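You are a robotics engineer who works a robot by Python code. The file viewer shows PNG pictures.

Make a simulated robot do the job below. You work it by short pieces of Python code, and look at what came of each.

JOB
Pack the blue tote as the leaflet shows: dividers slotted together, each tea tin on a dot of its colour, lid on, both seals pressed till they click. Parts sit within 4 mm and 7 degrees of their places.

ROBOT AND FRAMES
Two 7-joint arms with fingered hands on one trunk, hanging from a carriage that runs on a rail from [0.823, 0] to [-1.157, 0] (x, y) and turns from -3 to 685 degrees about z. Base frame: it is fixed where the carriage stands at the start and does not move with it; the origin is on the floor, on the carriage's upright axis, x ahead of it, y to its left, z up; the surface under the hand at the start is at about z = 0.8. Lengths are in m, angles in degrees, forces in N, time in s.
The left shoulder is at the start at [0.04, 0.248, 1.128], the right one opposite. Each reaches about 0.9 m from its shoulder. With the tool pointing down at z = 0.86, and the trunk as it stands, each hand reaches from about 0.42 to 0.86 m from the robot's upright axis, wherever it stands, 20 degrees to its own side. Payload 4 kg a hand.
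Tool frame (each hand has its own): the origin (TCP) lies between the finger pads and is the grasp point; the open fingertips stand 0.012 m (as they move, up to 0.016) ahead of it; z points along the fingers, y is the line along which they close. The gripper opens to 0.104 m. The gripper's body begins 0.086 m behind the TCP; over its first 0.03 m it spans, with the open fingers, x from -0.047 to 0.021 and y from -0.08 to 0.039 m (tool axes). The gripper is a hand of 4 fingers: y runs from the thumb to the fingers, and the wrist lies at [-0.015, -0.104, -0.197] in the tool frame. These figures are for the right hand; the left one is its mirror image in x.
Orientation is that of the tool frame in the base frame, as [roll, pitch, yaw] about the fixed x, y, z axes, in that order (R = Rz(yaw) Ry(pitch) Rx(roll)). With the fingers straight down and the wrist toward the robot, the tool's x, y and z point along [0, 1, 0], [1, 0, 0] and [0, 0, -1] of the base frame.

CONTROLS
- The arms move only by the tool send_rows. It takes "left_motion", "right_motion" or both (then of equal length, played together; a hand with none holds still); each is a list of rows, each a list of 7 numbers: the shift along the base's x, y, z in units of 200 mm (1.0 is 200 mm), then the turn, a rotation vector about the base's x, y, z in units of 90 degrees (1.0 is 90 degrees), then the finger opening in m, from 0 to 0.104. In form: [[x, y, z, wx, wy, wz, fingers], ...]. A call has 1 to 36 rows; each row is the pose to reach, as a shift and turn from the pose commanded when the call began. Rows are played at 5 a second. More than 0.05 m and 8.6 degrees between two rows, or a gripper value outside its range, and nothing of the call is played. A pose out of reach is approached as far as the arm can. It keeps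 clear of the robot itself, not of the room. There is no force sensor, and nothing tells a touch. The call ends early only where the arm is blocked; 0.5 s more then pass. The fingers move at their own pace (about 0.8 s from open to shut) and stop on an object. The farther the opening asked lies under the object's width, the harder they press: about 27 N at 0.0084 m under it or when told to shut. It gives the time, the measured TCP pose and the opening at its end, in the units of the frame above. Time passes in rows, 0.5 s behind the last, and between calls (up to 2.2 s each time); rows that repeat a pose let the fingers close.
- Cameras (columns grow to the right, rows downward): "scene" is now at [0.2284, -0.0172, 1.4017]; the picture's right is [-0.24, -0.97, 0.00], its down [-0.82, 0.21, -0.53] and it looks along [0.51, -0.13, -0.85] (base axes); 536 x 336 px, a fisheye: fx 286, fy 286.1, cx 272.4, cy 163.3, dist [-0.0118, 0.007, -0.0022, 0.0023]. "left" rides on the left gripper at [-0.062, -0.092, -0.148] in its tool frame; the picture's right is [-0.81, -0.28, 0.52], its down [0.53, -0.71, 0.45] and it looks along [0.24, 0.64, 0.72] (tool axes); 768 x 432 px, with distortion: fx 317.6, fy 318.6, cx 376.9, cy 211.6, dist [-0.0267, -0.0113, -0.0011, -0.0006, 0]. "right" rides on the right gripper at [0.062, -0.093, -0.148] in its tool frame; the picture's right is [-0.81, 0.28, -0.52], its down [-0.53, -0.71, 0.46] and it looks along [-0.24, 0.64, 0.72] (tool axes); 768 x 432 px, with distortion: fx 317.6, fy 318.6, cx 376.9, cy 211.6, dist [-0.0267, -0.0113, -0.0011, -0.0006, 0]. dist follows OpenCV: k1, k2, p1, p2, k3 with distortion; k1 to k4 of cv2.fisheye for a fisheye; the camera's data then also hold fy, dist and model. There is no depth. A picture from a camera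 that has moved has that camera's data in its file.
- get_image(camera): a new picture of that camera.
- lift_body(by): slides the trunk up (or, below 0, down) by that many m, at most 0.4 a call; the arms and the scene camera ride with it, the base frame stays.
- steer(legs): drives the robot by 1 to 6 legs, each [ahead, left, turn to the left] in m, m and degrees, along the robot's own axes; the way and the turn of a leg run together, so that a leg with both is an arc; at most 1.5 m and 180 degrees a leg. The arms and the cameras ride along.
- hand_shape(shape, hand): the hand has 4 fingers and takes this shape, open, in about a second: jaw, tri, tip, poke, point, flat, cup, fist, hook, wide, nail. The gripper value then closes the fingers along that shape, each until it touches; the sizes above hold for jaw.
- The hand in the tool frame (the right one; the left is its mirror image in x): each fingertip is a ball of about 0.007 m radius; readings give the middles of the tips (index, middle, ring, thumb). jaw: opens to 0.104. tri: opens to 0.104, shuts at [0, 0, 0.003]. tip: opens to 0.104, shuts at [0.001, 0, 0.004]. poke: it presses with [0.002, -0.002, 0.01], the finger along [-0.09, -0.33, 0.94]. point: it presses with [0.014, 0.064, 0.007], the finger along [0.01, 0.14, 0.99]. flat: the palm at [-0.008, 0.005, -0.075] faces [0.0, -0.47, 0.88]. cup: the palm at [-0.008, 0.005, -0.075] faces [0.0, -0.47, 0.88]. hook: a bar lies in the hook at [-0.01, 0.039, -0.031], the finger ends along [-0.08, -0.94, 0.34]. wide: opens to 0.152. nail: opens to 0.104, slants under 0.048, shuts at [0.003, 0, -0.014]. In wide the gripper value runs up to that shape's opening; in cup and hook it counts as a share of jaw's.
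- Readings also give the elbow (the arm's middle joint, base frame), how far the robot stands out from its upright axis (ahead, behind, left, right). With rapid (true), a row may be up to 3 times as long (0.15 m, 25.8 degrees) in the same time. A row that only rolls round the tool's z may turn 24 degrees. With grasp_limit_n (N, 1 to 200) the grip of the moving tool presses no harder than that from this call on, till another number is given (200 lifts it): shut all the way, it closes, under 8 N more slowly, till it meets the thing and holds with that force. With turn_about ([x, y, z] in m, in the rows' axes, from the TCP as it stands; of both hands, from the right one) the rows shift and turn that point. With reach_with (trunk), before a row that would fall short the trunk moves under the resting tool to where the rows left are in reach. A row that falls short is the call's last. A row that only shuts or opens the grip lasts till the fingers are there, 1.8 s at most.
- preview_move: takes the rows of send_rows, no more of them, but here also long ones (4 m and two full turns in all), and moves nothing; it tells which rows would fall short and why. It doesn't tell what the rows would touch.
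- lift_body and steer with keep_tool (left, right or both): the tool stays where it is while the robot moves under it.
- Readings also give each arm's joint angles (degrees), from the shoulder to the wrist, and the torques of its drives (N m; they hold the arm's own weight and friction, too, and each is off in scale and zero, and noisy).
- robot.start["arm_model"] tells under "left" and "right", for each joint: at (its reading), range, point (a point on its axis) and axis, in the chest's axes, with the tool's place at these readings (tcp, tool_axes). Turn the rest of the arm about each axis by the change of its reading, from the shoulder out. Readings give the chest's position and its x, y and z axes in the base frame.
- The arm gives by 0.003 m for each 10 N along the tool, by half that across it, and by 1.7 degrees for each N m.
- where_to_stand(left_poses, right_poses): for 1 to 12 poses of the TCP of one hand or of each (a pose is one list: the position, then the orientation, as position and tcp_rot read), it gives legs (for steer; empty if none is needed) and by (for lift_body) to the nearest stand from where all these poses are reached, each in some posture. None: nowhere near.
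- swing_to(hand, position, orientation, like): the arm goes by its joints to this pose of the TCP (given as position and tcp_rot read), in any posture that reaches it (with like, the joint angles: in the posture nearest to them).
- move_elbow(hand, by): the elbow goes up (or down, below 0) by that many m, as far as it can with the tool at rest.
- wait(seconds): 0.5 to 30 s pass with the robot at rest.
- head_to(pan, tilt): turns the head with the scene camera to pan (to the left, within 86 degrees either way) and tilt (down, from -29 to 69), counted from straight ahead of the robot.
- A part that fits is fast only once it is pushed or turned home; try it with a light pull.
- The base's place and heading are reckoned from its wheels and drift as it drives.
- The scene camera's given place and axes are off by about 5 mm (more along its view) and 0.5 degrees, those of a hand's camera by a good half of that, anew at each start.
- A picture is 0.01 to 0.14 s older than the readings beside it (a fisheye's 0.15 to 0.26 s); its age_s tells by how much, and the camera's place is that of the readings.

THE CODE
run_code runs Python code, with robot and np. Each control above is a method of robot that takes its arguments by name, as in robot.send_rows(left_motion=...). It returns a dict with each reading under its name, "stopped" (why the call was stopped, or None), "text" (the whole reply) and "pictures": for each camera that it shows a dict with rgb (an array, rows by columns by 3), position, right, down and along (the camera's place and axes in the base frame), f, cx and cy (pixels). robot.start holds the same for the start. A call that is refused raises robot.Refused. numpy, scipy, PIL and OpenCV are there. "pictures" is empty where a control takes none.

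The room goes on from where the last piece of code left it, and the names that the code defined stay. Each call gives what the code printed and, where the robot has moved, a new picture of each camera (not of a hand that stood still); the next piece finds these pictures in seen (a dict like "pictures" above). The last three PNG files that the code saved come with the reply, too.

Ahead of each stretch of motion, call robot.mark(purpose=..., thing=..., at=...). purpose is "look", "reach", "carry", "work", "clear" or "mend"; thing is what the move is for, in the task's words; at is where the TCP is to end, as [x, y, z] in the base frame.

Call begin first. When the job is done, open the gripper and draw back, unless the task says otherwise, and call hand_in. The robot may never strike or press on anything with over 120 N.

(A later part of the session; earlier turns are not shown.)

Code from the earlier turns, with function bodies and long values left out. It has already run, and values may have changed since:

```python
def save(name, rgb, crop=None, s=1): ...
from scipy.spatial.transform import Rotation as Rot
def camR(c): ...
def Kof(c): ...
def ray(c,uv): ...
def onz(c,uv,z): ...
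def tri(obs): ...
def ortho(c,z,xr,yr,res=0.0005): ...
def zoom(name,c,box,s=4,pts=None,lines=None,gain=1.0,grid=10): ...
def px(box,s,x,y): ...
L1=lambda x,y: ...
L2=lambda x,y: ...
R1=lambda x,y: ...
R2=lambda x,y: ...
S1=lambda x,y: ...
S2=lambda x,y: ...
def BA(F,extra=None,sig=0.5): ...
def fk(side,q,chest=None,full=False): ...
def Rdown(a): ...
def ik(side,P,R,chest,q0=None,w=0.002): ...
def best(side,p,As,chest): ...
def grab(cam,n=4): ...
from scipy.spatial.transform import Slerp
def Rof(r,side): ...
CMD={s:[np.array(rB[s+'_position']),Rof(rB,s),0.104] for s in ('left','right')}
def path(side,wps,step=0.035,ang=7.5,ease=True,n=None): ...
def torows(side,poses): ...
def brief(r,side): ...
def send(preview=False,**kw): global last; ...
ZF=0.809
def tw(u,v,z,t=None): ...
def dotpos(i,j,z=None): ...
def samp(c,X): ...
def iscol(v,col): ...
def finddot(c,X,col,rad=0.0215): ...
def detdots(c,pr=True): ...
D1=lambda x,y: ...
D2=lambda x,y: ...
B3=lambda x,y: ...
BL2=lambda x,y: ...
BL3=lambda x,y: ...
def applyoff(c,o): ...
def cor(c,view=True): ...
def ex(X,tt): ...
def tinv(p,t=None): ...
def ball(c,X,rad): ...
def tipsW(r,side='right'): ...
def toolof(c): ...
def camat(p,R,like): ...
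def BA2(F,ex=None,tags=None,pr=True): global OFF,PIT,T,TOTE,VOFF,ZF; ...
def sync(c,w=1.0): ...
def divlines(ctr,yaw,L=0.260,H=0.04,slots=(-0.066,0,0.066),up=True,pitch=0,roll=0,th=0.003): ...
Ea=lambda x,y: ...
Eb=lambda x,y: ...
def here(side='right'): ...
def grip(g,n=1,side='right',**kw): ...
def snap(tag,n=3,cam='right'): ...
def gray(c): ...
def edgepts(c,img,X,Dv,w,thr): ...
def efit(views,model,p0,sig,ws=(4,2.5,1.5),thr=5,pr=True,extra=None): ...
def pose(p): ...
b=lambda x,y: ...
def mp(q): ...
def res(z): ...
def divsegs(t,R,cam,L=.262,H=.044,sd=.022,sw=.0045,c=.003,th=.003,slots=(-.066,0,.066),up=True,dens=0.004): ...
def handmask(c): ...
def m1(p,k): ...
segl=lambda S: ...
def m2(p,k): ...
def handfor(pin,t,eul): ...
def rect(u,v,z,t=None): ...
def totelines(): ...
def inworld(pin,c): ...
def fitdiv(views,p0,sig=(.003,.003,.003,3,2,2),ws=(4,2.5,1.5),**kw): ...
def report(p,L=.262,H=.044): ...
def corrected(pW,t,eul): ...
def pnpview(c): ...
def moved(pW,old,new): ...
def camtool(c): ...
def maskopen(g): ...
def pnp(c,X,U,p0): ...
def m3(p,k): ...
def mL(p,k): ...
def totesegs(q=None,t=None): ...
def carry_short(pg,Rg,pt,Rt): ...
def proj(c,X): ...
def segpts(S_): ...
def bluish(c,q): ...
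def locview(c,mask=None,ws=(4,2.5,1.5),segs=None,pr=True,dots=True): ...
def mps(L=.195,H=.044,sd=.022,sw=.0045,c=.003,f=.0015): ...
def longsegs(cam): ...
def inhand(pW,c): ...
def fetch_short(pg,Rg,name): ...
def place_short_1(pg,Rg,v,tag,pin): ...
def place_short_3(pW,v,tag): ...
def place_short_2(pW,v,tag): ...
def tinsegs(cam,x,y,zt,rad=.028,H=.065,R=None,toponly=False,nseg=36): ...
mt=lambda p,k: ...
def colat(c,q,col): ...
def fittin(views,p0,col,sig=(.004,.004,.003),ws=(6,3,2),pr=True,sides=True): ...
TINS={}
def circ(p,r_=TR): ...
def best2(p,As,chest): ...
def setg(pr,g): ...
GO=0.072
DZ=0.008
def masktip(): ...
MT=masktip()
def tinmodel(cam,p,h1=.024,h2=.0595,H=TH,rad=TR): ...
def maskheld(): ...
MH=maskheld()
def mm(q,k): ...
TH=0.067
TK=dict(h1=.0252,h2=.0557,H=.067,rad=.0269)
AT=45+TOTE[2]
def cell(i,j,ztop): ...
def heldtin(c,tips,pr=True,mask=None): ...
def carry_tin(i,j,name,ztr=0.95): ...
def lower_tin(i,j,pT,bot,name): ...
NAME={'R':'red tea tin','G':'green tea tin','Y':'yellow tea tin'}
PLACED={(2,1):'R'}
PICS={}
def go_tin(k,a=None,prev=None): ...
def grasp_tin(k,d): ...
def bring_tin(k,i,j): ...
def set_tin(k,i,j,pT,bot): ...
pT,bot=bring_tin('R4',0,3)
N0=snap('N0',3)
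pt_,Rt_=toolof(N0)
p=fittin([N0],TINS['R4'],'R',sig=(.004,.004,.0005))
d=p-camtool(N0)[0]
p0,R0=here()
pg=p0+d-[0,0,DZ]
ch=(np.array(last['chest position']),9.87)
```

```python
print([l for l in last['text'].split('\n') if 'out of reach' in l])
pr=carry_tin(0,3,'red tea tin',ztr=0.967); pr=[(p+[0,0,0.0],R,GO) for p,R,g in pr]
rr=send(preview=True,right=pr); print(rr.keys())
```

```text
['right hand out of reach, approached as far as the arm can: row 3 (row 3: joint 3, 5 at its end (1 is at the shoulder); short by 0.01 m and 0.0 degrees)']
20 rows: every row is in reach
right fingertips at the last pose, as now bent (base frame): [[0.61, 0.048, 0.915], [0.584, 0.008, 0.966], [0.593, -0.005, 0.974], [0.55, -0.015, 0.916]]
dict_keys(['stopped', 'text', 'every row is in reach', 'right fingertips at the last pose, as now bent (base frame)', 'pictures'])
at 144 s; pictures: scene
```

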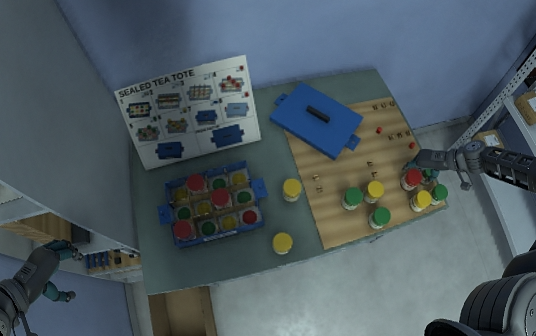

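```python
robot.mark(purpose='mend',thing='red tea tin',at=list(CMD['right'][0]-[0,0,0.017]))
r=robot.lift_body(by=-0.017); print(r['stopped'])
for s in CMD: CMD[s][0]=CMD[s][0]-[0,0,0.017]
print(brief(r,'right'))
N1=snap('N1',3); N1['mask']=MT; sync(N1,0)
p=fittin([N1],TINS['R4'],'R',sig=(.004,.004,.0005)); d=p-camtool(N1)[0]; print(d)
```

```text
None
right p=[ 0.5412 -0.5196  0.8658] dp(mm)=[ 1.2  1.2 -1.1] drot=[-0.28 -0.15  0.02] gap=0.0747 q=[95.6, 93.1, -147.4, 82.6, 165.0, -30.7, -107.9] elbow=[0.2612, -0.5578, 1.335]
cam-tool minus cmd mm [-1.3  0.4  0.2] deg [-0.2  -0.1  -0.04]
R [ 0.5402 -0.5196  0.875 ] n [8] res 0.15
[0.0014 0.0008 0.0079]
at 145 s; pictures: scene, right, left
```

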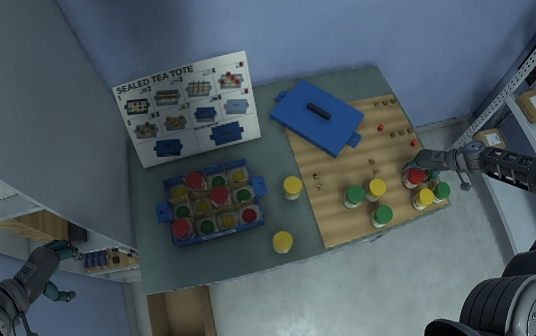

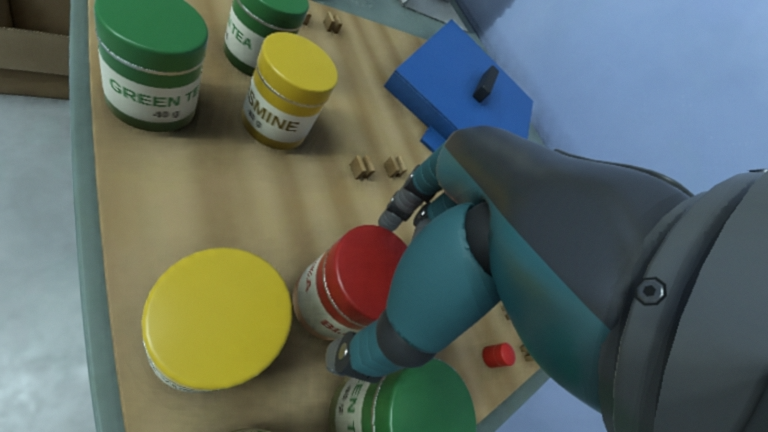

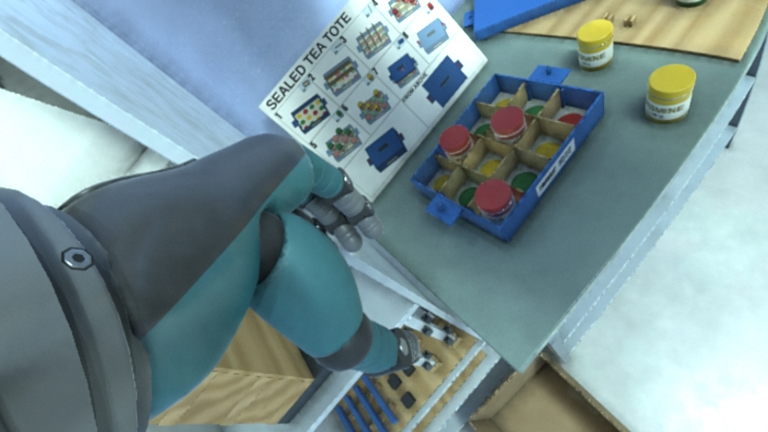

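```python
_send0=send
def send(preview=False,**kw):
    r=_send0(preview=preview,**kw)
    if not preview and ('out of reach' in r['text'] or r['stopped']):
        print([l for l in r['text'].split('\n') if 'out of reach' in l]); 
        c=grab('right',1); pt_,Rt_=toolof(c); CMD['right'][0]=(pt_+np.array(r['right_position']))/2; CMD['right'][1]=Rt_
        if not ALLOW: raise RuntimeError('short or stopped')
    return r
ALLOW=False
def reachable(pr,pr_=True):
    r=robot.preview_move(right_motion=torows('right',pr)); ok='every row is in reach' in r['text']
    if not ok and pr_: print(r['text'].split('\n')[0])
    return ok
robot.mark(purpose='reach',thing='red tea tin',at=list(CMD['right'][0]))
r=grip(0.0,grasp_limit_n=14); tips=np.array(r['right_fingertips']); print(tips[[0,3]])
assert 0.058<tips[0,1]-tips[3,1]<0.069
if reachable(carry_tin(0,3,'red tea tin')): pT,bot=bring_tin('R4',0,3)
```

```text
t=147.2 n=1 right p=[ 0.5409 -0.5196  0.8655] dp(mm)=[ 0.9  1.2 -1.4] drot=[-0.28 -0.15  0.02] gap=0.0474 q=[95.5, 93.0, -147.4, 82.6, 165.1, -30.6, -108.0] elbow=[0.2612, -0.5578, 1.335]
[[ 0.0007  0.0298  0.0041]
 [-0.0001 -0.0322  0.0029]]
t=151.2 n=17 right p=[0.5815 0.0171 0.9181] dp(mm)=[ 1.9  1.2 -0.8] drot=[-0.28 -0.15  0.02] gap=0.0461 q=[63.8, 42.7, -100.6, 110.7, 29.4, -45.6, 54.8] elbow=[0.4613, -0.3918, 1.2411]
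[[ 0.0007  0.0298  0.0041]
 [-0.0001 -0.0322  0.0029]]
R4b 0 dots 89 edge pts; view off [-0.9 -0.4  0.2] [-0.11  0.02  0.11]
tin top [0.5786 0.0174 0.9268] tilt [0.5 0.1] in tool mm [ 0.6 -0.9 -8.3]
top err [-1.   1.5 55. ] bottom err [-1.1  2.1 55. ]
at 151 s; pictures: scene, right, b.png
```

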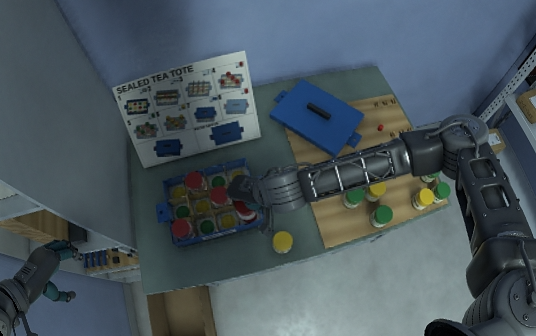

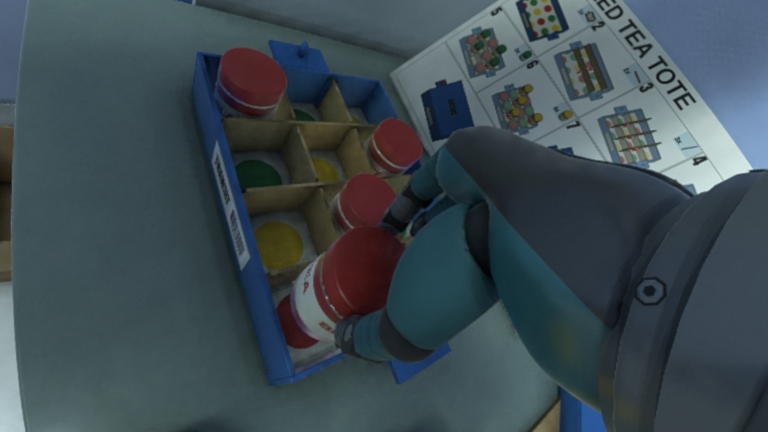

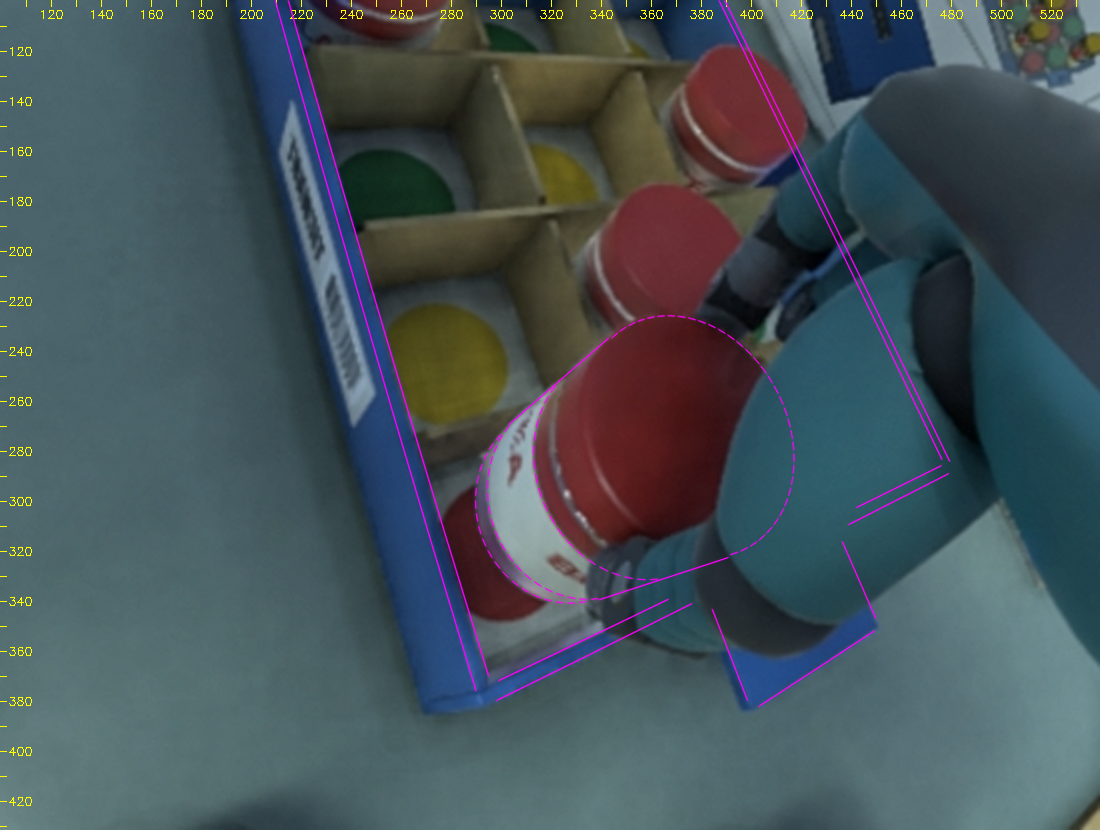

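```python
def go_tin(k,As,prev=None):
    t=TINS[k]; pg=t-[0,0,DZ]; p,R=here()
    robot.mark(purpose='clear',thing=prev,at=list(p+[0,0,0.03]))
    send(right=[(p,R,GO),(p+[0,0,0.008],R,GO),(p+[0,0,0.028],R,GO)])
    c0=snap(k+'z',2); PICS[k+'z']=c0
    return go_tin2(k,As)
def go_tin2(k,As):
    t=TINS[k]; pg=t-[0,0,DZ]
    robot.mark(purpose='reach',thing=NAME[k[0]],at=list(pg))
    p,R=here(); d=pg-p; d[2]=0; d/=np.linalg.norm(d)
    for a in As:
        Rg=Rdown(a); Rs=Slerp([0,1],Rot.from_matrix([R,Rg]))
        pr=path('right',[(np.r_[(p+0.03*d)[:2],0.916],Rs(0.08).as_matrix(),GO,0.035),(np.r_[(pg-0.04*d)[:2],0.92],Rs(0.95).as_matrix(),GO,0.045),(np.r_[pg[:2],pg[2]+0.038],Rg,GO,0.025)])
        if reachable(pr+[(pg+[0,0,z],Rg,GO) for z in (0.02,0.0,-0.01,0.02,0.05,0.085)]): break
    else: raise RuntimeError('no heading')
    print('heading',a)
    r=send(right=pr)
    c=snap(k+'a',3); c['mask']=MT; PICS[k+'a']=c
    p=fittin([c],t,k[0],sig=(.004,.004,.0005)); d=p-camtool(c)[0]; print('tin-tool mm',np.round(d*1000,1))
    zoom('a.png',cor(c),(200,180,500,432),3,lines=[circ(p)],gain=1.3)
    return d
_bring0=bring_tin
def bring_tin(k,i,j):
    pr=carry_tin(i,j,NAME[k[0]]); pl,Rl,_=pr[-1]
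    assert reachable(pr+[(pl-[0,0,.03],Rl,0),(pl-[0,0,.06],Rl,0)]); return _bring0(k,i,j)
def checkplaced(cs):
    for (i,j),col in PLACED.items():
        p=fittin(cs,cell(i,j,ZF+TH+.0005),col,sig=(.003,.003,.0005),ws=(4,2.5,2),pr=False,sides=False); print((i,j),col,np.round(tinv(p)[:2]*1000-[(i-1)*66,(1.5-j)*66],1),end='; ')
    print()
checkplaced([PICS['R3b'],PICS['R4b']])
set_tin('R4',0,3,pT,bot)
d=go_tin('G1',[20,10,35],prev='red tea tin'); grasp_tin('G1',d); pT,bot=bring_tin('G1',1,0)
```

```text
(2, 1) R [ 0.  -1.3]; (0, 0) R [-0.7 -0.5]; (1, 2) R [-1.5  0.4]; 
t=152.7 n=5 right p=[0.5801 0.0142 0.8629] dp(mm)=[-0.6  0.1 -1.2] drot=[-0.21 -0.08  0.02] gap=0.0461 q=[57.7, 40.1, -100.6, 103.5, 23.4, -41.0, 56.0] elbow=[0.4517, -0.3824, 1.2122]
R4c 0 dots 80 edge pts; view off [-0.8 -0.4 -0. ] [-0.04  0.02  0.28]
tin top [0.5775 0.0153 0.8724] tilt [0.5 0.2] in tool mm [ 1.1 -0.7 -8.6]
SET top err [-2.1 -0.6  0.5] bottom err [-2.3  0.   0.5]
t=154.2 n=3 right p=[0.5794 0.0135 0.8909] dp(mm)=[-1.3 -0.6 -1.2] drot=[-0.28 -0.15  0.02] gap=0.0753 q=[61.1, 42.0, -101.0, 107.8, 26.2, -43.3, 55.6] elbow=[0.4553, -0.3901, 1.2272]
heading 20
t=156.8 n=10 right p=[ 0.5386 -0.2926  0.9041] dp(mm)=[-1.6  1.9 -1.4] drot=[-0.38  0.18 -0.  ] gap=0.0753 q=[49.4, 88.9, -98.3, 124.3, 9.5, -29.9, 74.2] elbow=[0.282, -0.5517, 1.3311]
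G [ 0.5408 -0.2952  0.8755] n [17] res 0.2
tin-tool mm [  1.8  -1.5 -30.5]
t=159.7 n=6 right p=[ 0.5425 -0.2942  0.8663] dp(mm)=[ 0.5  1.9 -0.7] drot=[-0.38  0.18 -0.  ] gap=0.0485 q=[46.1, 84.0, -98.9, 118.3, 1.6, -28.4, 81.3] elbow=[0.2978, -0.5441, 1.3114]
[[ 0.0009  0.0297  0.0047]
 [ 0.0001 -0.0331  0.0023]]
t=163.5 n=17 right p=[0.6386 0.2169 0.9164] dp(mm)=[-1.3  1.1 -2.5] drot=[-0.5   0.2   0.22] gap=0.0469 q=[64.2, 6.6, -95.1, 72.4, 40.6, -46.6, 46.4] elbow=[0.4899, -0.1933, 1.2149]
[[ 0.0009  0.0297  0.0047]
 [ 0.0015 -0.0328  0.0032]]
G1b 1 dots 55 edge pts; view off [1.  0.  1.5] [-0.08  0.01  0.4 ]
tin top [0.6378 0.2179 0.9251] tilt [0.3 0.5] in tool mm [ 1.3 -0.4 -8.2]
top err [-2.1  2.1 53.3] bottom err [-2.7  2.5 53.3]
at 164 s; pictures: scene, right, a.png, b.png
```

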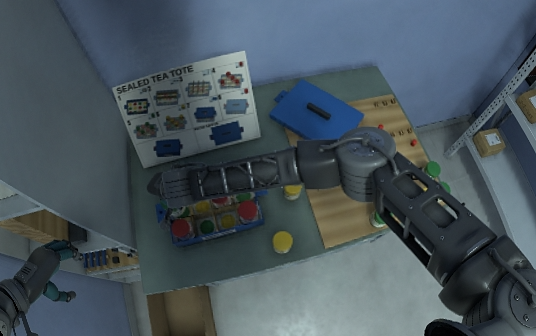

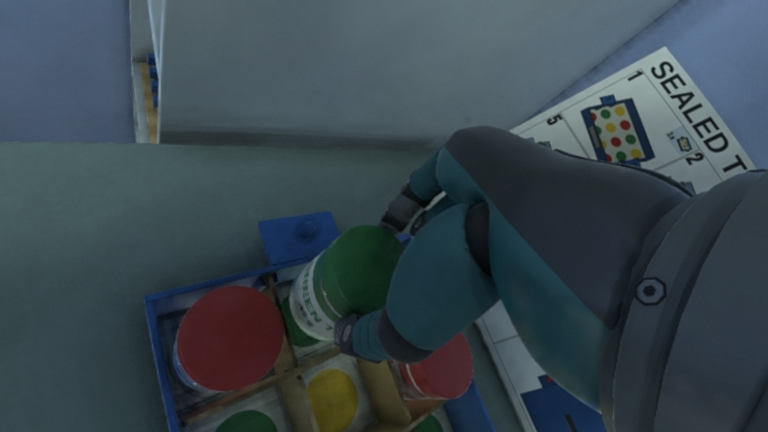

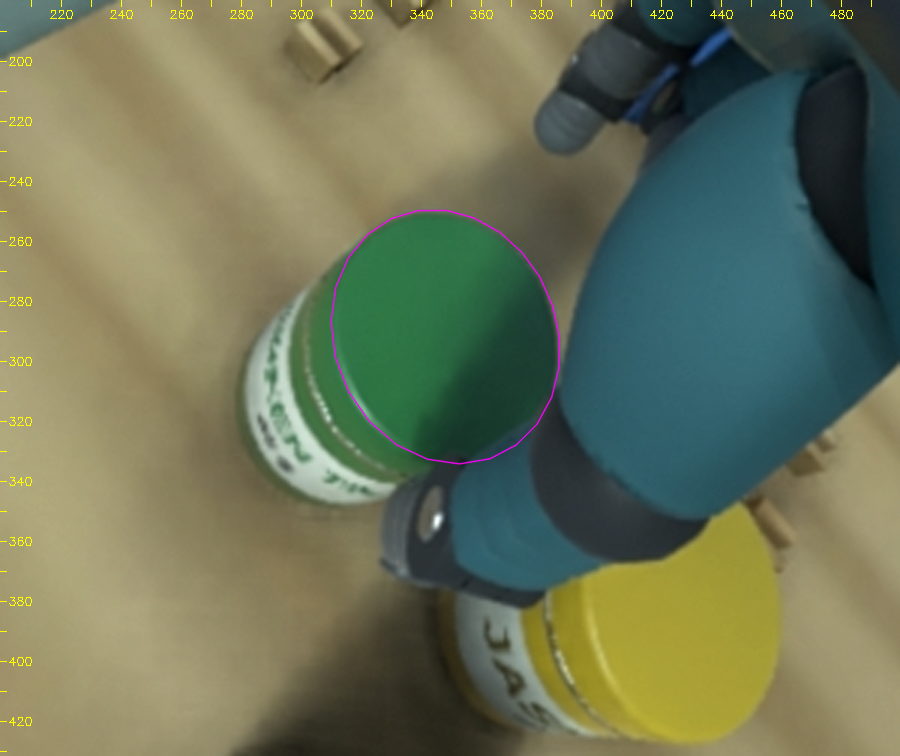

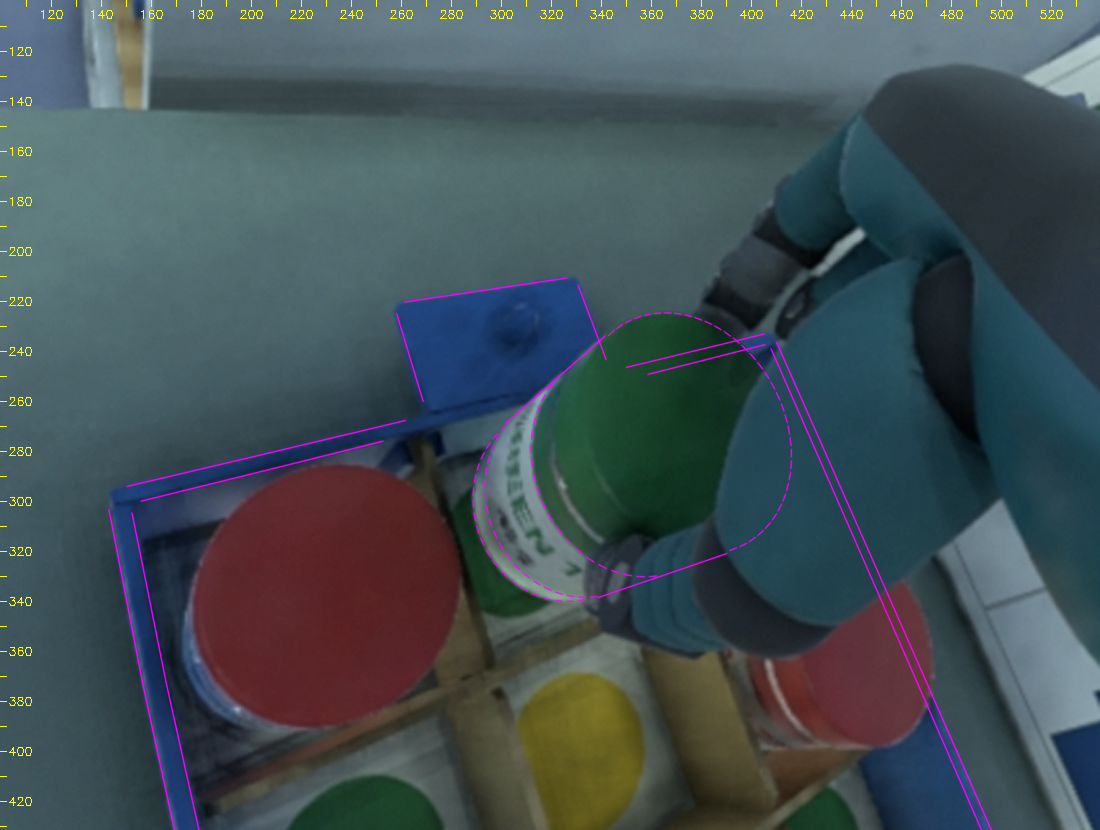

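```python
BIAS=np.array([0.001,0,0])
def set_tin(k,i,j,pT,bot):
    e=(pT[:3]+bot)/2-cell(i,j,ZF+TH/2); assert np.hypot(e[0],e[1])<0.007 and np.hypot(*pT[3:5])<2.5 and 0.049<e[2]<0.062
    r=send(right=lower_tin(i,j,pT-np.r_[BIAS,0,0],bot-BIAS,NAME[k[0]]))
    c=snap(k+'c',3); PICS[k+'c']=c; locview(c,MH); pT,bot,m=heldtin(c,r['right_fingertips']); e=(pT[:3]+bot)/2-cell(i,j,ZF+TH/2)
    print('SET err',np.round(e*1000,1)); PLACED[(i,j)]=k[0]
    assert np.hypot(e[0],e[1])<0.0026 and abs(e[2])<0.003
set_tin('G1',1,0,pT,bot)
d=go_tin('G2',[20,10,0],prev='green tea tin'); grasp_tin('G2',d); pT,bot=bring_tin('G2',2,2)
checkplaced([PICS['G2b'],PICS['G1b']])
```

```text
t=165.0 n=5 right p=[0.6432 0.2132 0.8654] dp(mm)=[-0.1 -0.3 -0.4] drot=[-0.29  0.13  0.32] gap=0.0469 q=[60.4, 4.0, -97.2, 64.1, 38.9, -40.2, 45.5] elbow=[0.4786, -0.1805, 1.196]
G1c 0 dots 40 edge pts; view off [ 0.8 -0.7  0.3] [-0.02  0.04  0.23]
tin top [0.6491 0.2163 0.8693] tilt [-1.9  7.8] in tool mm [-2.7  7.3 -2.8]
SET err [ 4.6 -0.6 -2.2]
Traceback (most recent call last):
  File "code70", line 9, in <module>
    set_tin('G1',1,0,pT,bot)
    ~~~~~~~^^^^^^^^^^^^^^^^^
  File "code70", line 8, in set_tin
    assert np.hypot(e[0],e[1])<0.0026 and abs(e[2])<0.003
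           ^^^^^^^^^^^^^^^^^^^^^^^^^^^^^^^^^^^^^^^^^^^^^^
AssertionError
at 165 s; pictures: scene, right
```

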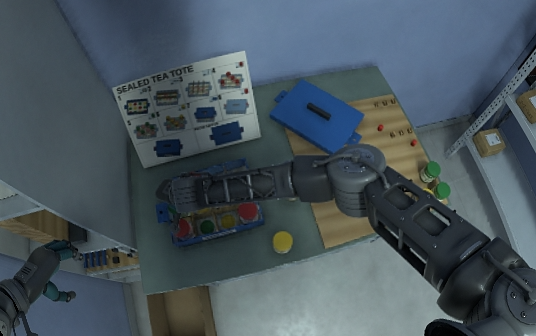

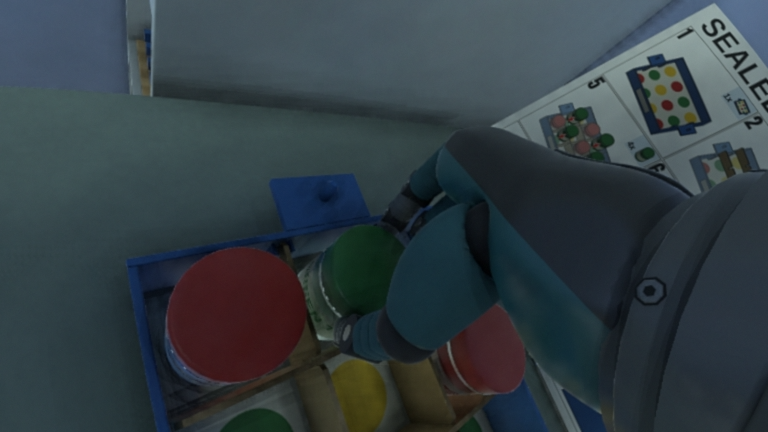

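```python
c=PICS['G1c']; cb=PICS['G1b']
pb,botb,mb=heldtin(cb,[[0,.0297,0],[0]*3,[0]*3,[0,-.0328,0]])
def transfer(pb,cb,c):
    p1,R1=camtool(cb); p2,R2=camtool(c); M=R2@R1.T; R=M@Rot.from_euler('xy',pb[3:5],degrees=True).as_matrix(); t=p2+M@(pb[:3]-p1)
    z=R[:,2]; return np.r_[t,np.degrees(-z[1]),np.degrees(z[0])], t-TH*z
pc,botc=transfer(pb,cb,c); print(np.round(((pc[:3]+botc)/2-cell(1,0,ZF+TH/2))*1000,1),pc[3:])
zoom('a.png',cor(c),(260,190,450,370),7,lines=segl(tinmodel(cor(c)['position'],pc,**TK)),gain=1.9)
```

```text
tin top [0.6378 0.2179 0.9251] tilt [0.3 0.5] in tool mm [ 1.3 -0.4 -8.2]
[ 0.7 -2.1  2.9] [0.2649 0.428 ]
at 165 s; pictures: a.png
```

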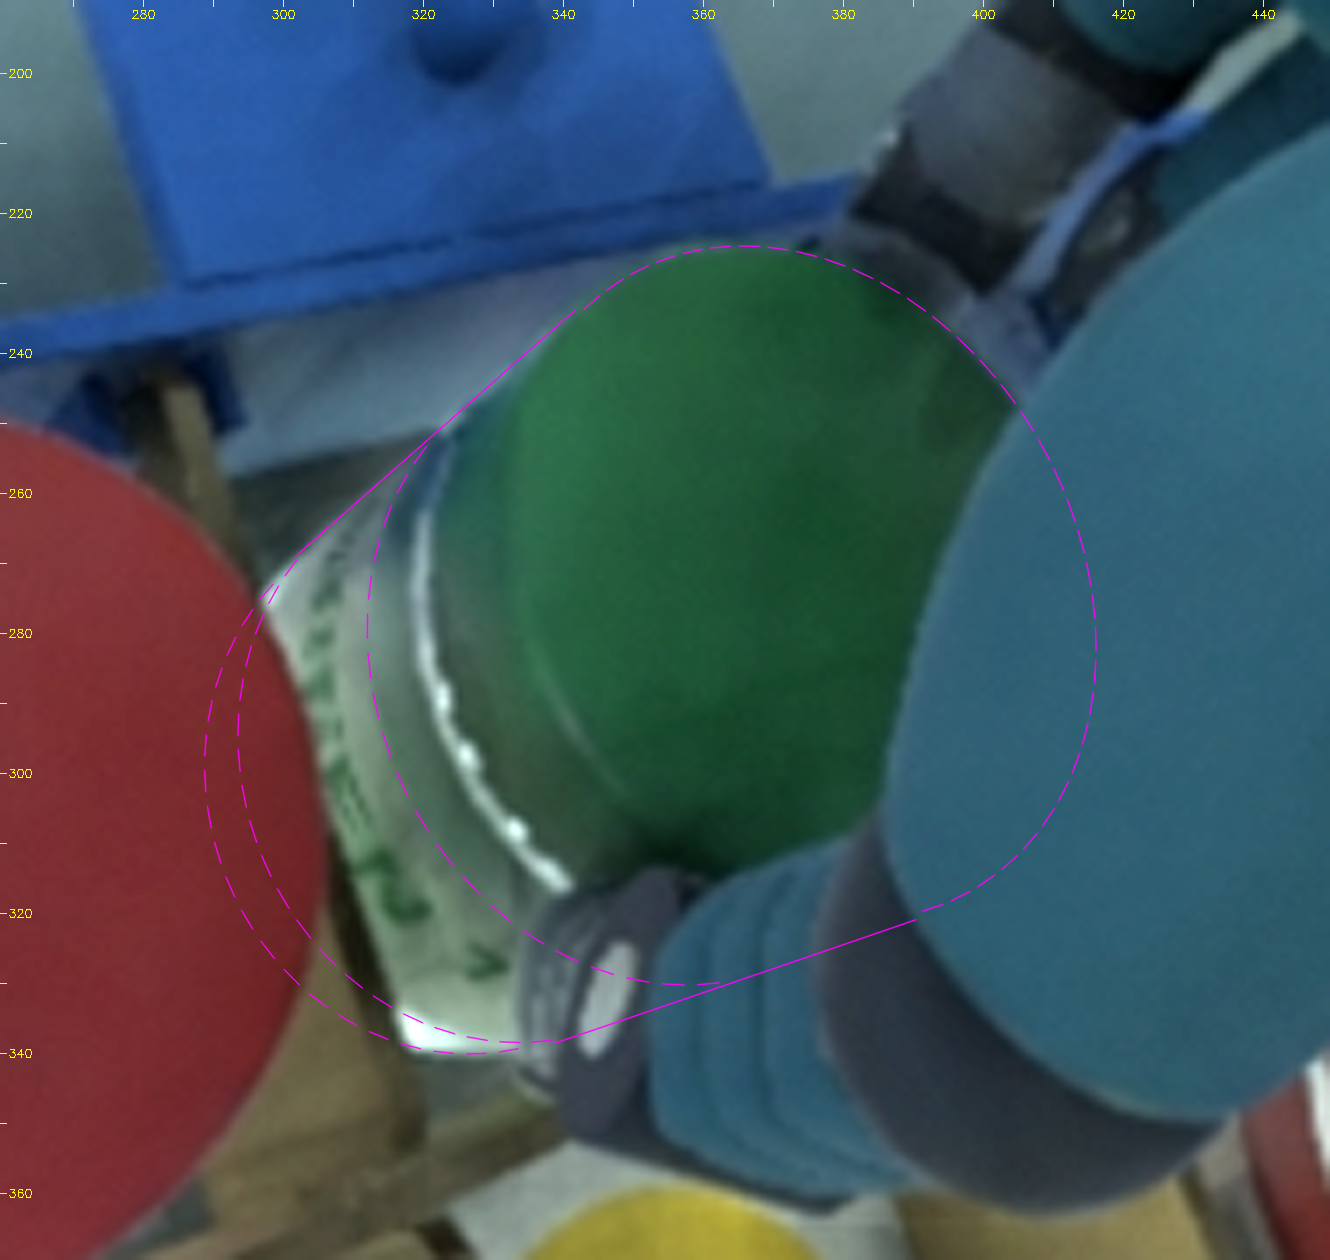

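```python
p,R=here(); robot.mark(purpose='carry',thing='green tea tin',at=list(p+[-.0003,.0016,-.0026]))
send(right=[(p+[-.0003,.0016,-.001],R,0),(p+[-.0003,.0016,-.0026],R,0)])
def set_tin(k,i,j,pT,bot):
    cb=PICS[k+'b']; e=(pT[:3]+bot)/2-cell(i,j,ZF+TH/2); assert np.hypot(e[0],e[1])<0.007 and np.hypot(*pT[3:5])<2.5 and 0.049<e[2]<0.062
    p,R=here(); ih=pT[2]-camtool(cb)[0][2]; tgt=np.r_[p[:2]-0.85*e[:2]+[0.0007,0],ZF+TH-ih-0.0003]
    robot.mark(purpose='carry',thing=NAME[k[0]],at=list(tgt))
    r=send(right=path('right',[(np.r_[tgt[:2],p[2]-0.007],R,0,0.008),(tgt+[0,0,0.008],R,0,0.02),(tgt,R,0,0.009)]))
    c=snap(k+'c',3); PICS[k+'c']=c; locview(c,MH); pc,botc=transfer(pT,cb,c); e=(pc[:3]+botc)/2-cell(i,j,ZF+TH/2)
    print('SET err',np.round(e*1000,1)); PLACED[(i,j)]=k[0]
    zoom('c.png',cor(c),(260,190,450,370),4,lines=segl(tinmodel(cor(c)['position'],pc,**TK)),gain=1.8)
    assert np.hypot(e[0],e[1])<0.0026 and abs(e[2])<0.003
d=go_tin('G2',[20,10,0],prev='green tea tin'); grasp_tin('G2',d); pT,bot=bring_tin('G2',2,2)
checkplaced([PICS['G2b']])
```

```text
t=165.9 n=2 right p=[0.6432 0.2154 0.8632] dp(mm)=[0.2 0.3 0. ] drot=[-0.29  0.13  0.32] gap=0.0469 q=[60.2, 3.4, -97.2, 63.1, 38.9, -39.9, 45.3] elbow=[0.4752, -0.1769, 1.1933]
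t=167.6 n=3 right p=[0.6436 0.215  0.8906] dp(mm)=[ 0.6 -0.1 -0.6] drot=[-0.42 -0.01  0.12] gap=0.0715 q=[62.1, 5.2, -95.8, 67.7, 39.8, -43.2, 45.4] elbow=[0.486, -0.1869, 1.2045]
heading 20
t=171.5 n=17 right p=[ 0.4558 -0.3541  0.9043] dp(mm)=[ 0.4  3.7 -0.6] drot=[-0.16  0.15 -0.  ] gap=0.0715 q=[49.9, 103.1, -110.6, 129.0, -17.0, -21.0, 92.5] elbow=[0.2151, -0.5634, 1.3772]
G [ 0.4567 -0.3583  0.8749] n [17] res 0.16
tin-tool mm [  2.1  -1.6 -28.8]
t=174.3 n=6 right p=[ 0.4584 -0.3571  0.8662] dp(mm)=[ 1.   2.3 -1.9] drot=[-0.26  0.12 -0.  ] gap=0.0462 q=[52.3, 97.1, -116.3, 123.1, -26.6, -22.4, 102.4] elbow=[0.2404, -0.5619, 1.3555]
[[-0.0007  0.028   0.0034]
 [ 0.0003 -0.0346  0.0032]]
t=178.2 n=17 right p=[0.7086 0.0866 0.9193] dp(mm)=[-1.1  0.9  0.4] drot=[-0.42 -0.01  0.12] gap=0.0454 q=[59.9, 24.5, -85.2, 78.7, 47.3, -43.4, 27.9] elbow=[0.4835, -0.2954, 1.2078]
[[-0.0007  0.028   0.0034]
 [-0.0004 -0.0342  0.0025]]
G2b 2 dots 59 edge pts; view off [0.2 0.9 0.8] [-0.    0.06  0.11]
tin top [0.7137 0.089  0.9212] tilt [-3.4  6.2] in tool mm [-2.5  5.5 -1.4]
top err [ 4.   3.3 49.4] bottom err [-3.2 -0.6 49.9]
(2, 1) R [ 0.6 -0.9]; (0, 0) R [-0.6 -0.7]; (1, 2) R [-1.6  0.3]; (0, 3) R [-0. -0.]; (1, 0) G [2.4 0.7];
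at 178 s; pictures: scene, right, a.png, b.png
```

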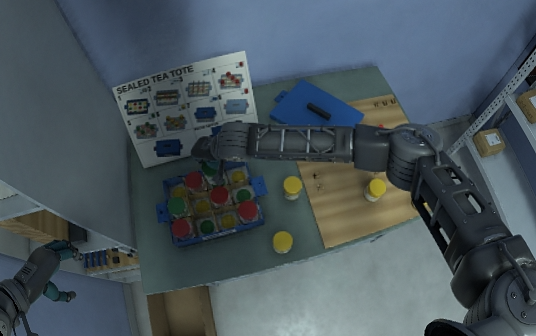

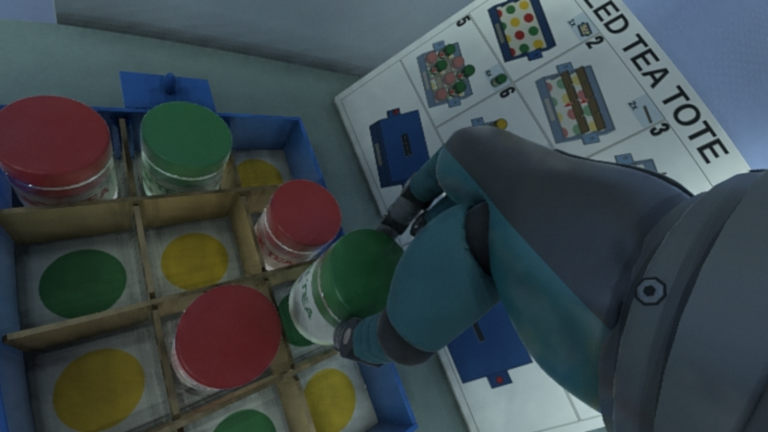

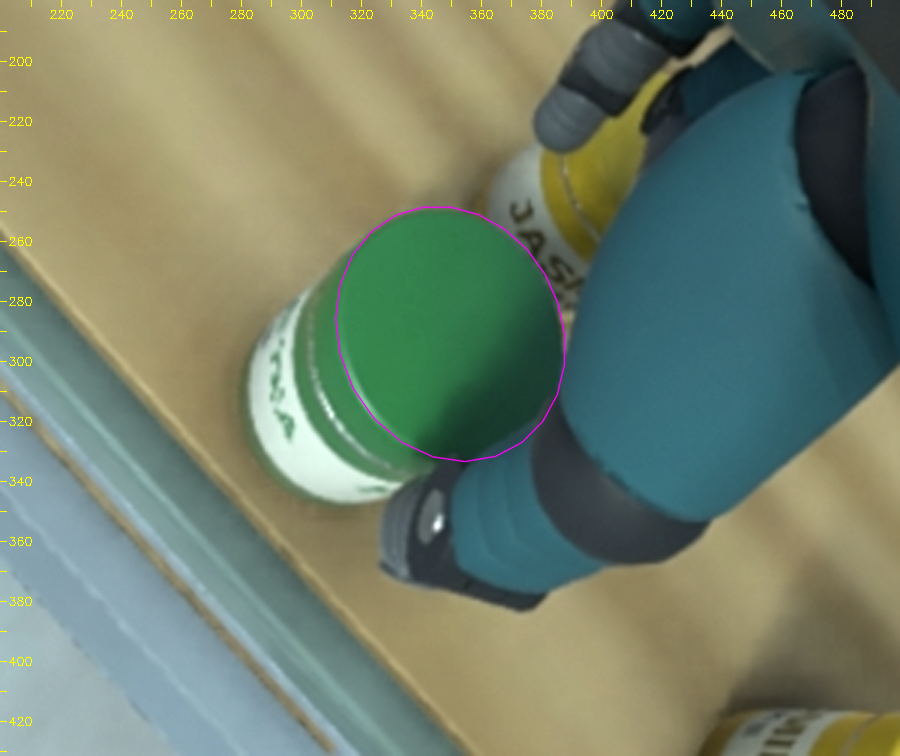

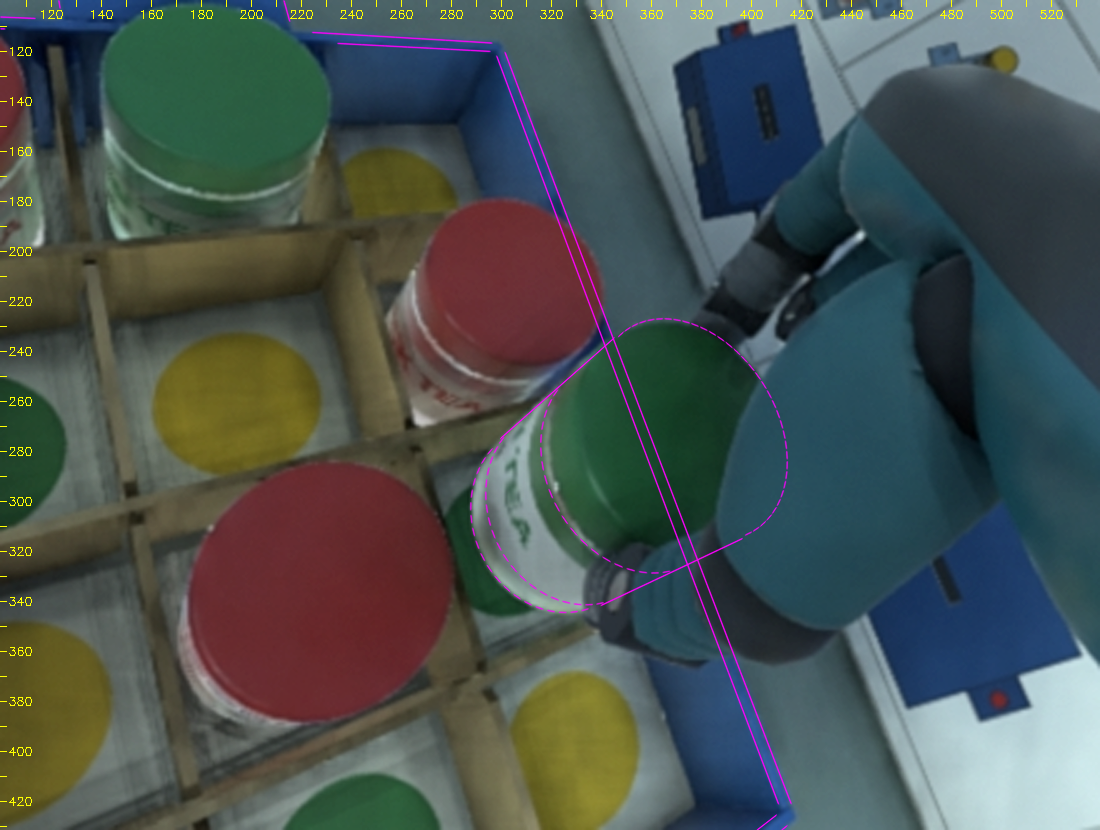

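```python
def heldtin(c,tips,pr=True,mask=None):
    c['mask']=MH if mask is None else mask; cc=cor(c); pt_,Rt_=camtool(c); tips=np.array(tips); mid=(tips[0]+tips[3])/2
    p0=np.r_[pt_+Rt_@np.array([0,mid[1]+0.0008,-0.0087]),0,0]
    def extra(p):
        t=np.array(p[:3]); R=Rot.from_euler('xy',p[3:5],degrees=True).as_matrix(); g=Rt_.T@(t+R@[0,0,-0.0125]-pt_)
        return [(g[1]-mid[1]-0.0008)/0.0005,(p[2]-p0[2])/0.0006]
    m=lambda p,k:tinmodel(cc['position'],p,**TK)
    def m0(p,k):
        S_=m(p,k); return S_[:36]+S_[76:]
    p=efit([(cc,c)],m0,p0,[.003,.003,.002,1.5,1.5],ws=(4,2.5),pr=False,extra=extra)
    p=efit([(cc,c)],m,p,[.002,.002,.002,1,1],ws=(2,1.5),pr=False,extra=extra)
    R=Rot.from_euler('xy',p[3:5],degrees=True).as_matrix(); bot=p[:3]+R@[0,0,-TH]
    if pr: print('tin top',np.round(p[:3],4),'tilt',np.round(p[3:5],1),'in tool mm',np.round(Rt_.T@(p[:3]-pt_)*1000,1))
    return p,bot,m
c=PICS['G2b']; pT,bot,m=heldtin(c,last['right_fingertips'])
print('top err',np.round((pT[:3]-cell(2,2,ZF+TH))*1000,1),'bottom err',np.round((bot-cell(2,2,ZF))*1000,1))
zoom('a.png',cor(c),(260,190,450,370),6,lines=segl(m(pT,0)),gain=1.7)
```

```text
tin top [0.7056 0.0857 0.9275] tilt [-0.7 -0.1] in tool mm [ 1.  -2.4 -7.6]
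top err [-4.1  0.  55.6] bottom err [-4.  -0.8 55.6]
at 178 s; pictures: a.png
```

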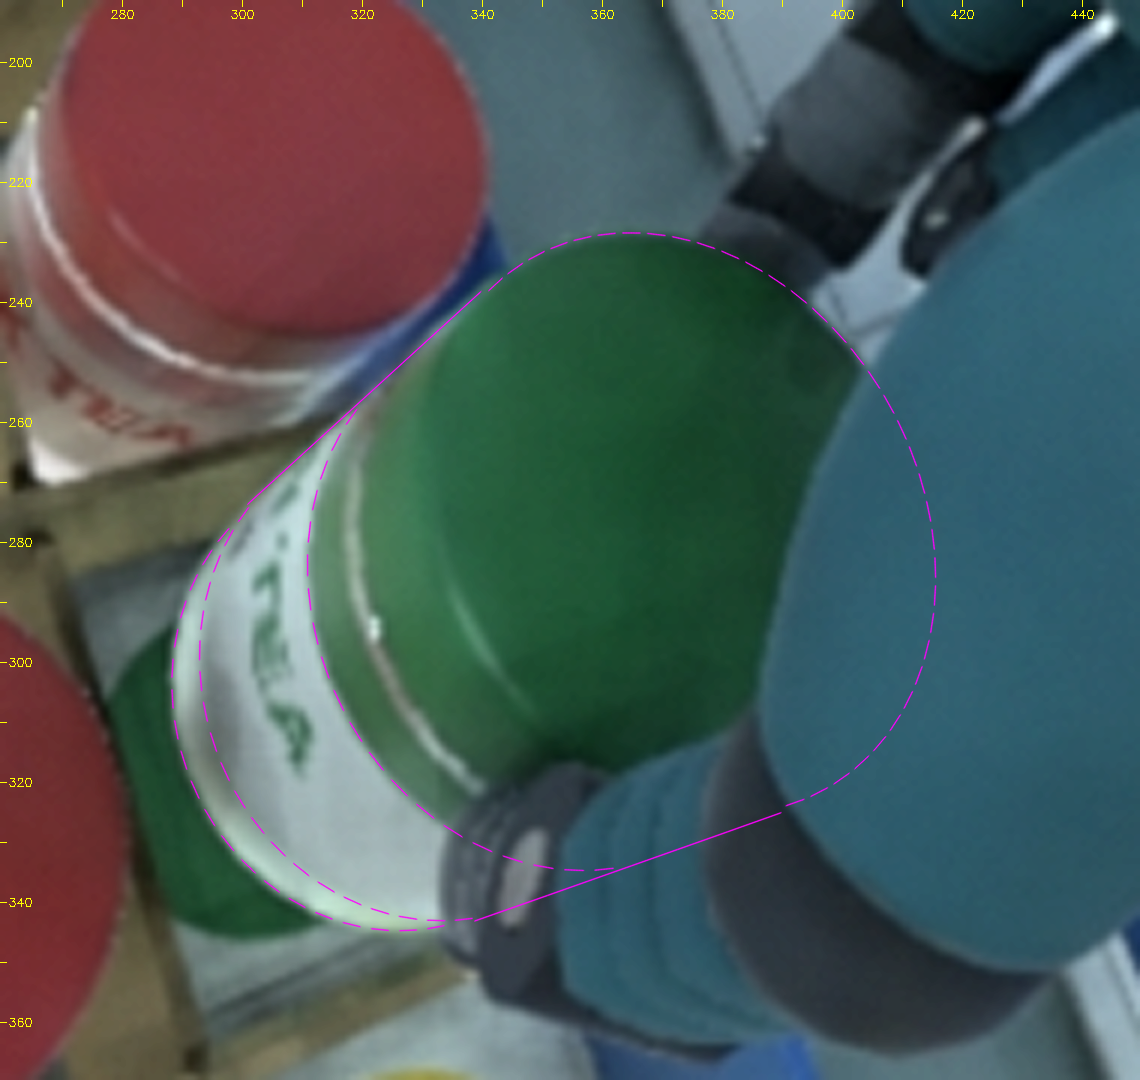

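```python
set_tin('G2',2,2,pT,bot)
d=go_tin('G4',[-40,-25,-55],prev='green tea tin'); grasp_tin('G4',d); pT,bot=bring_tin('G4',0,1)
```

```text
t=179.7 n=5 right p=[0.7145 0.0874 0.8643] dp(mm)=[0.7 1.4 0.4] drot=[-0.35 -0.08  0.12] gap=0.0456 q=[56.7, 20.3, -87.2, 68.8, 47.0, -36.4, 25.5] elbow=[0.4755, -0.2756, 1.1901]
G2c 4 dots 56 edge pts; view off [-0.3 -0.5 -0.6] [-0.03 -0.02  0.1 ]
SET err [ 2.3  0.  -0.1]
t=181.6 n=3 right p=[0.7154 0.0876 0.8902] dp(mm)=[ 1.6  1.6 -1.7] drot=[-0.42 -0.01  0.12] gap=0.0727 q=[58.3, 22.3, -86.1, 73.4, 47.4, -39.8, 26.2] elbow=[0.4816, -0.2862, 1.1962]
heading -40
t=185.8 n=19 right p=[ 0.5386 -0.5928  0.9045] dp(mm)=[-0.6  1.3 -0.5] drot=[-0.02  0.28  0.1 ] gap=0.0733 q=[34.8, 100.8, -88.3, 103.5, 18.6, -31.7, 112.6] elbow=[0.2388, -0.5589, 1.3872]
G [ 0.5395 -0.5956  0.8749] n [21] res 0.22
tin-tool mm [  2.   -2.4 -30.6]
t=188.7 n=6 right p=[ 0.5432 -0.5958  0.8658] dp(mm)=[ 2.   0.7 -0.6] drot=[-0.1   0.35  0.1 ] gap=0.0476 q=[34.0, 94.8, -90.5, 97.3, 13.6, -30.8, 117.9] elbow=[0.2573, -0.5604, 1.357]
[[ 0.0004  0.03    0.0035]
 [ 0.0005 -0.033   0.0027]]
t=194.1 n=24 right p=[0.5737 0.1481 0.9178] dp(mm)=[-2.1  0.2 -1.1] drot=[-0.21 -0.08  0.22] gap=0.0459 q=[50.2, 21.0, -83.8, 96.3, 26.4, -57.7, 46.2] elbow=[0.4583, -0.2813, 1.1619]
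[[ 0.0004  0.03    0.0035]
 [-0.0004 -0.033   0.003 ]]
G4b 0 dots 58 edge pts; view off [-0.8 -1.4 -1.2] [-0.42 -0.01  0.52]
tin top [0.5715 0.147  0.9275] tilt [-0.5 -0. ] in tool mm [-0.7 -0.6 -8.8]
top err [-4.3 -0.9 55.6] bottom err [-4.2 -1.5 55.6]
at 194 s; pictures: scene, right, c.png, a.png, b.png
```

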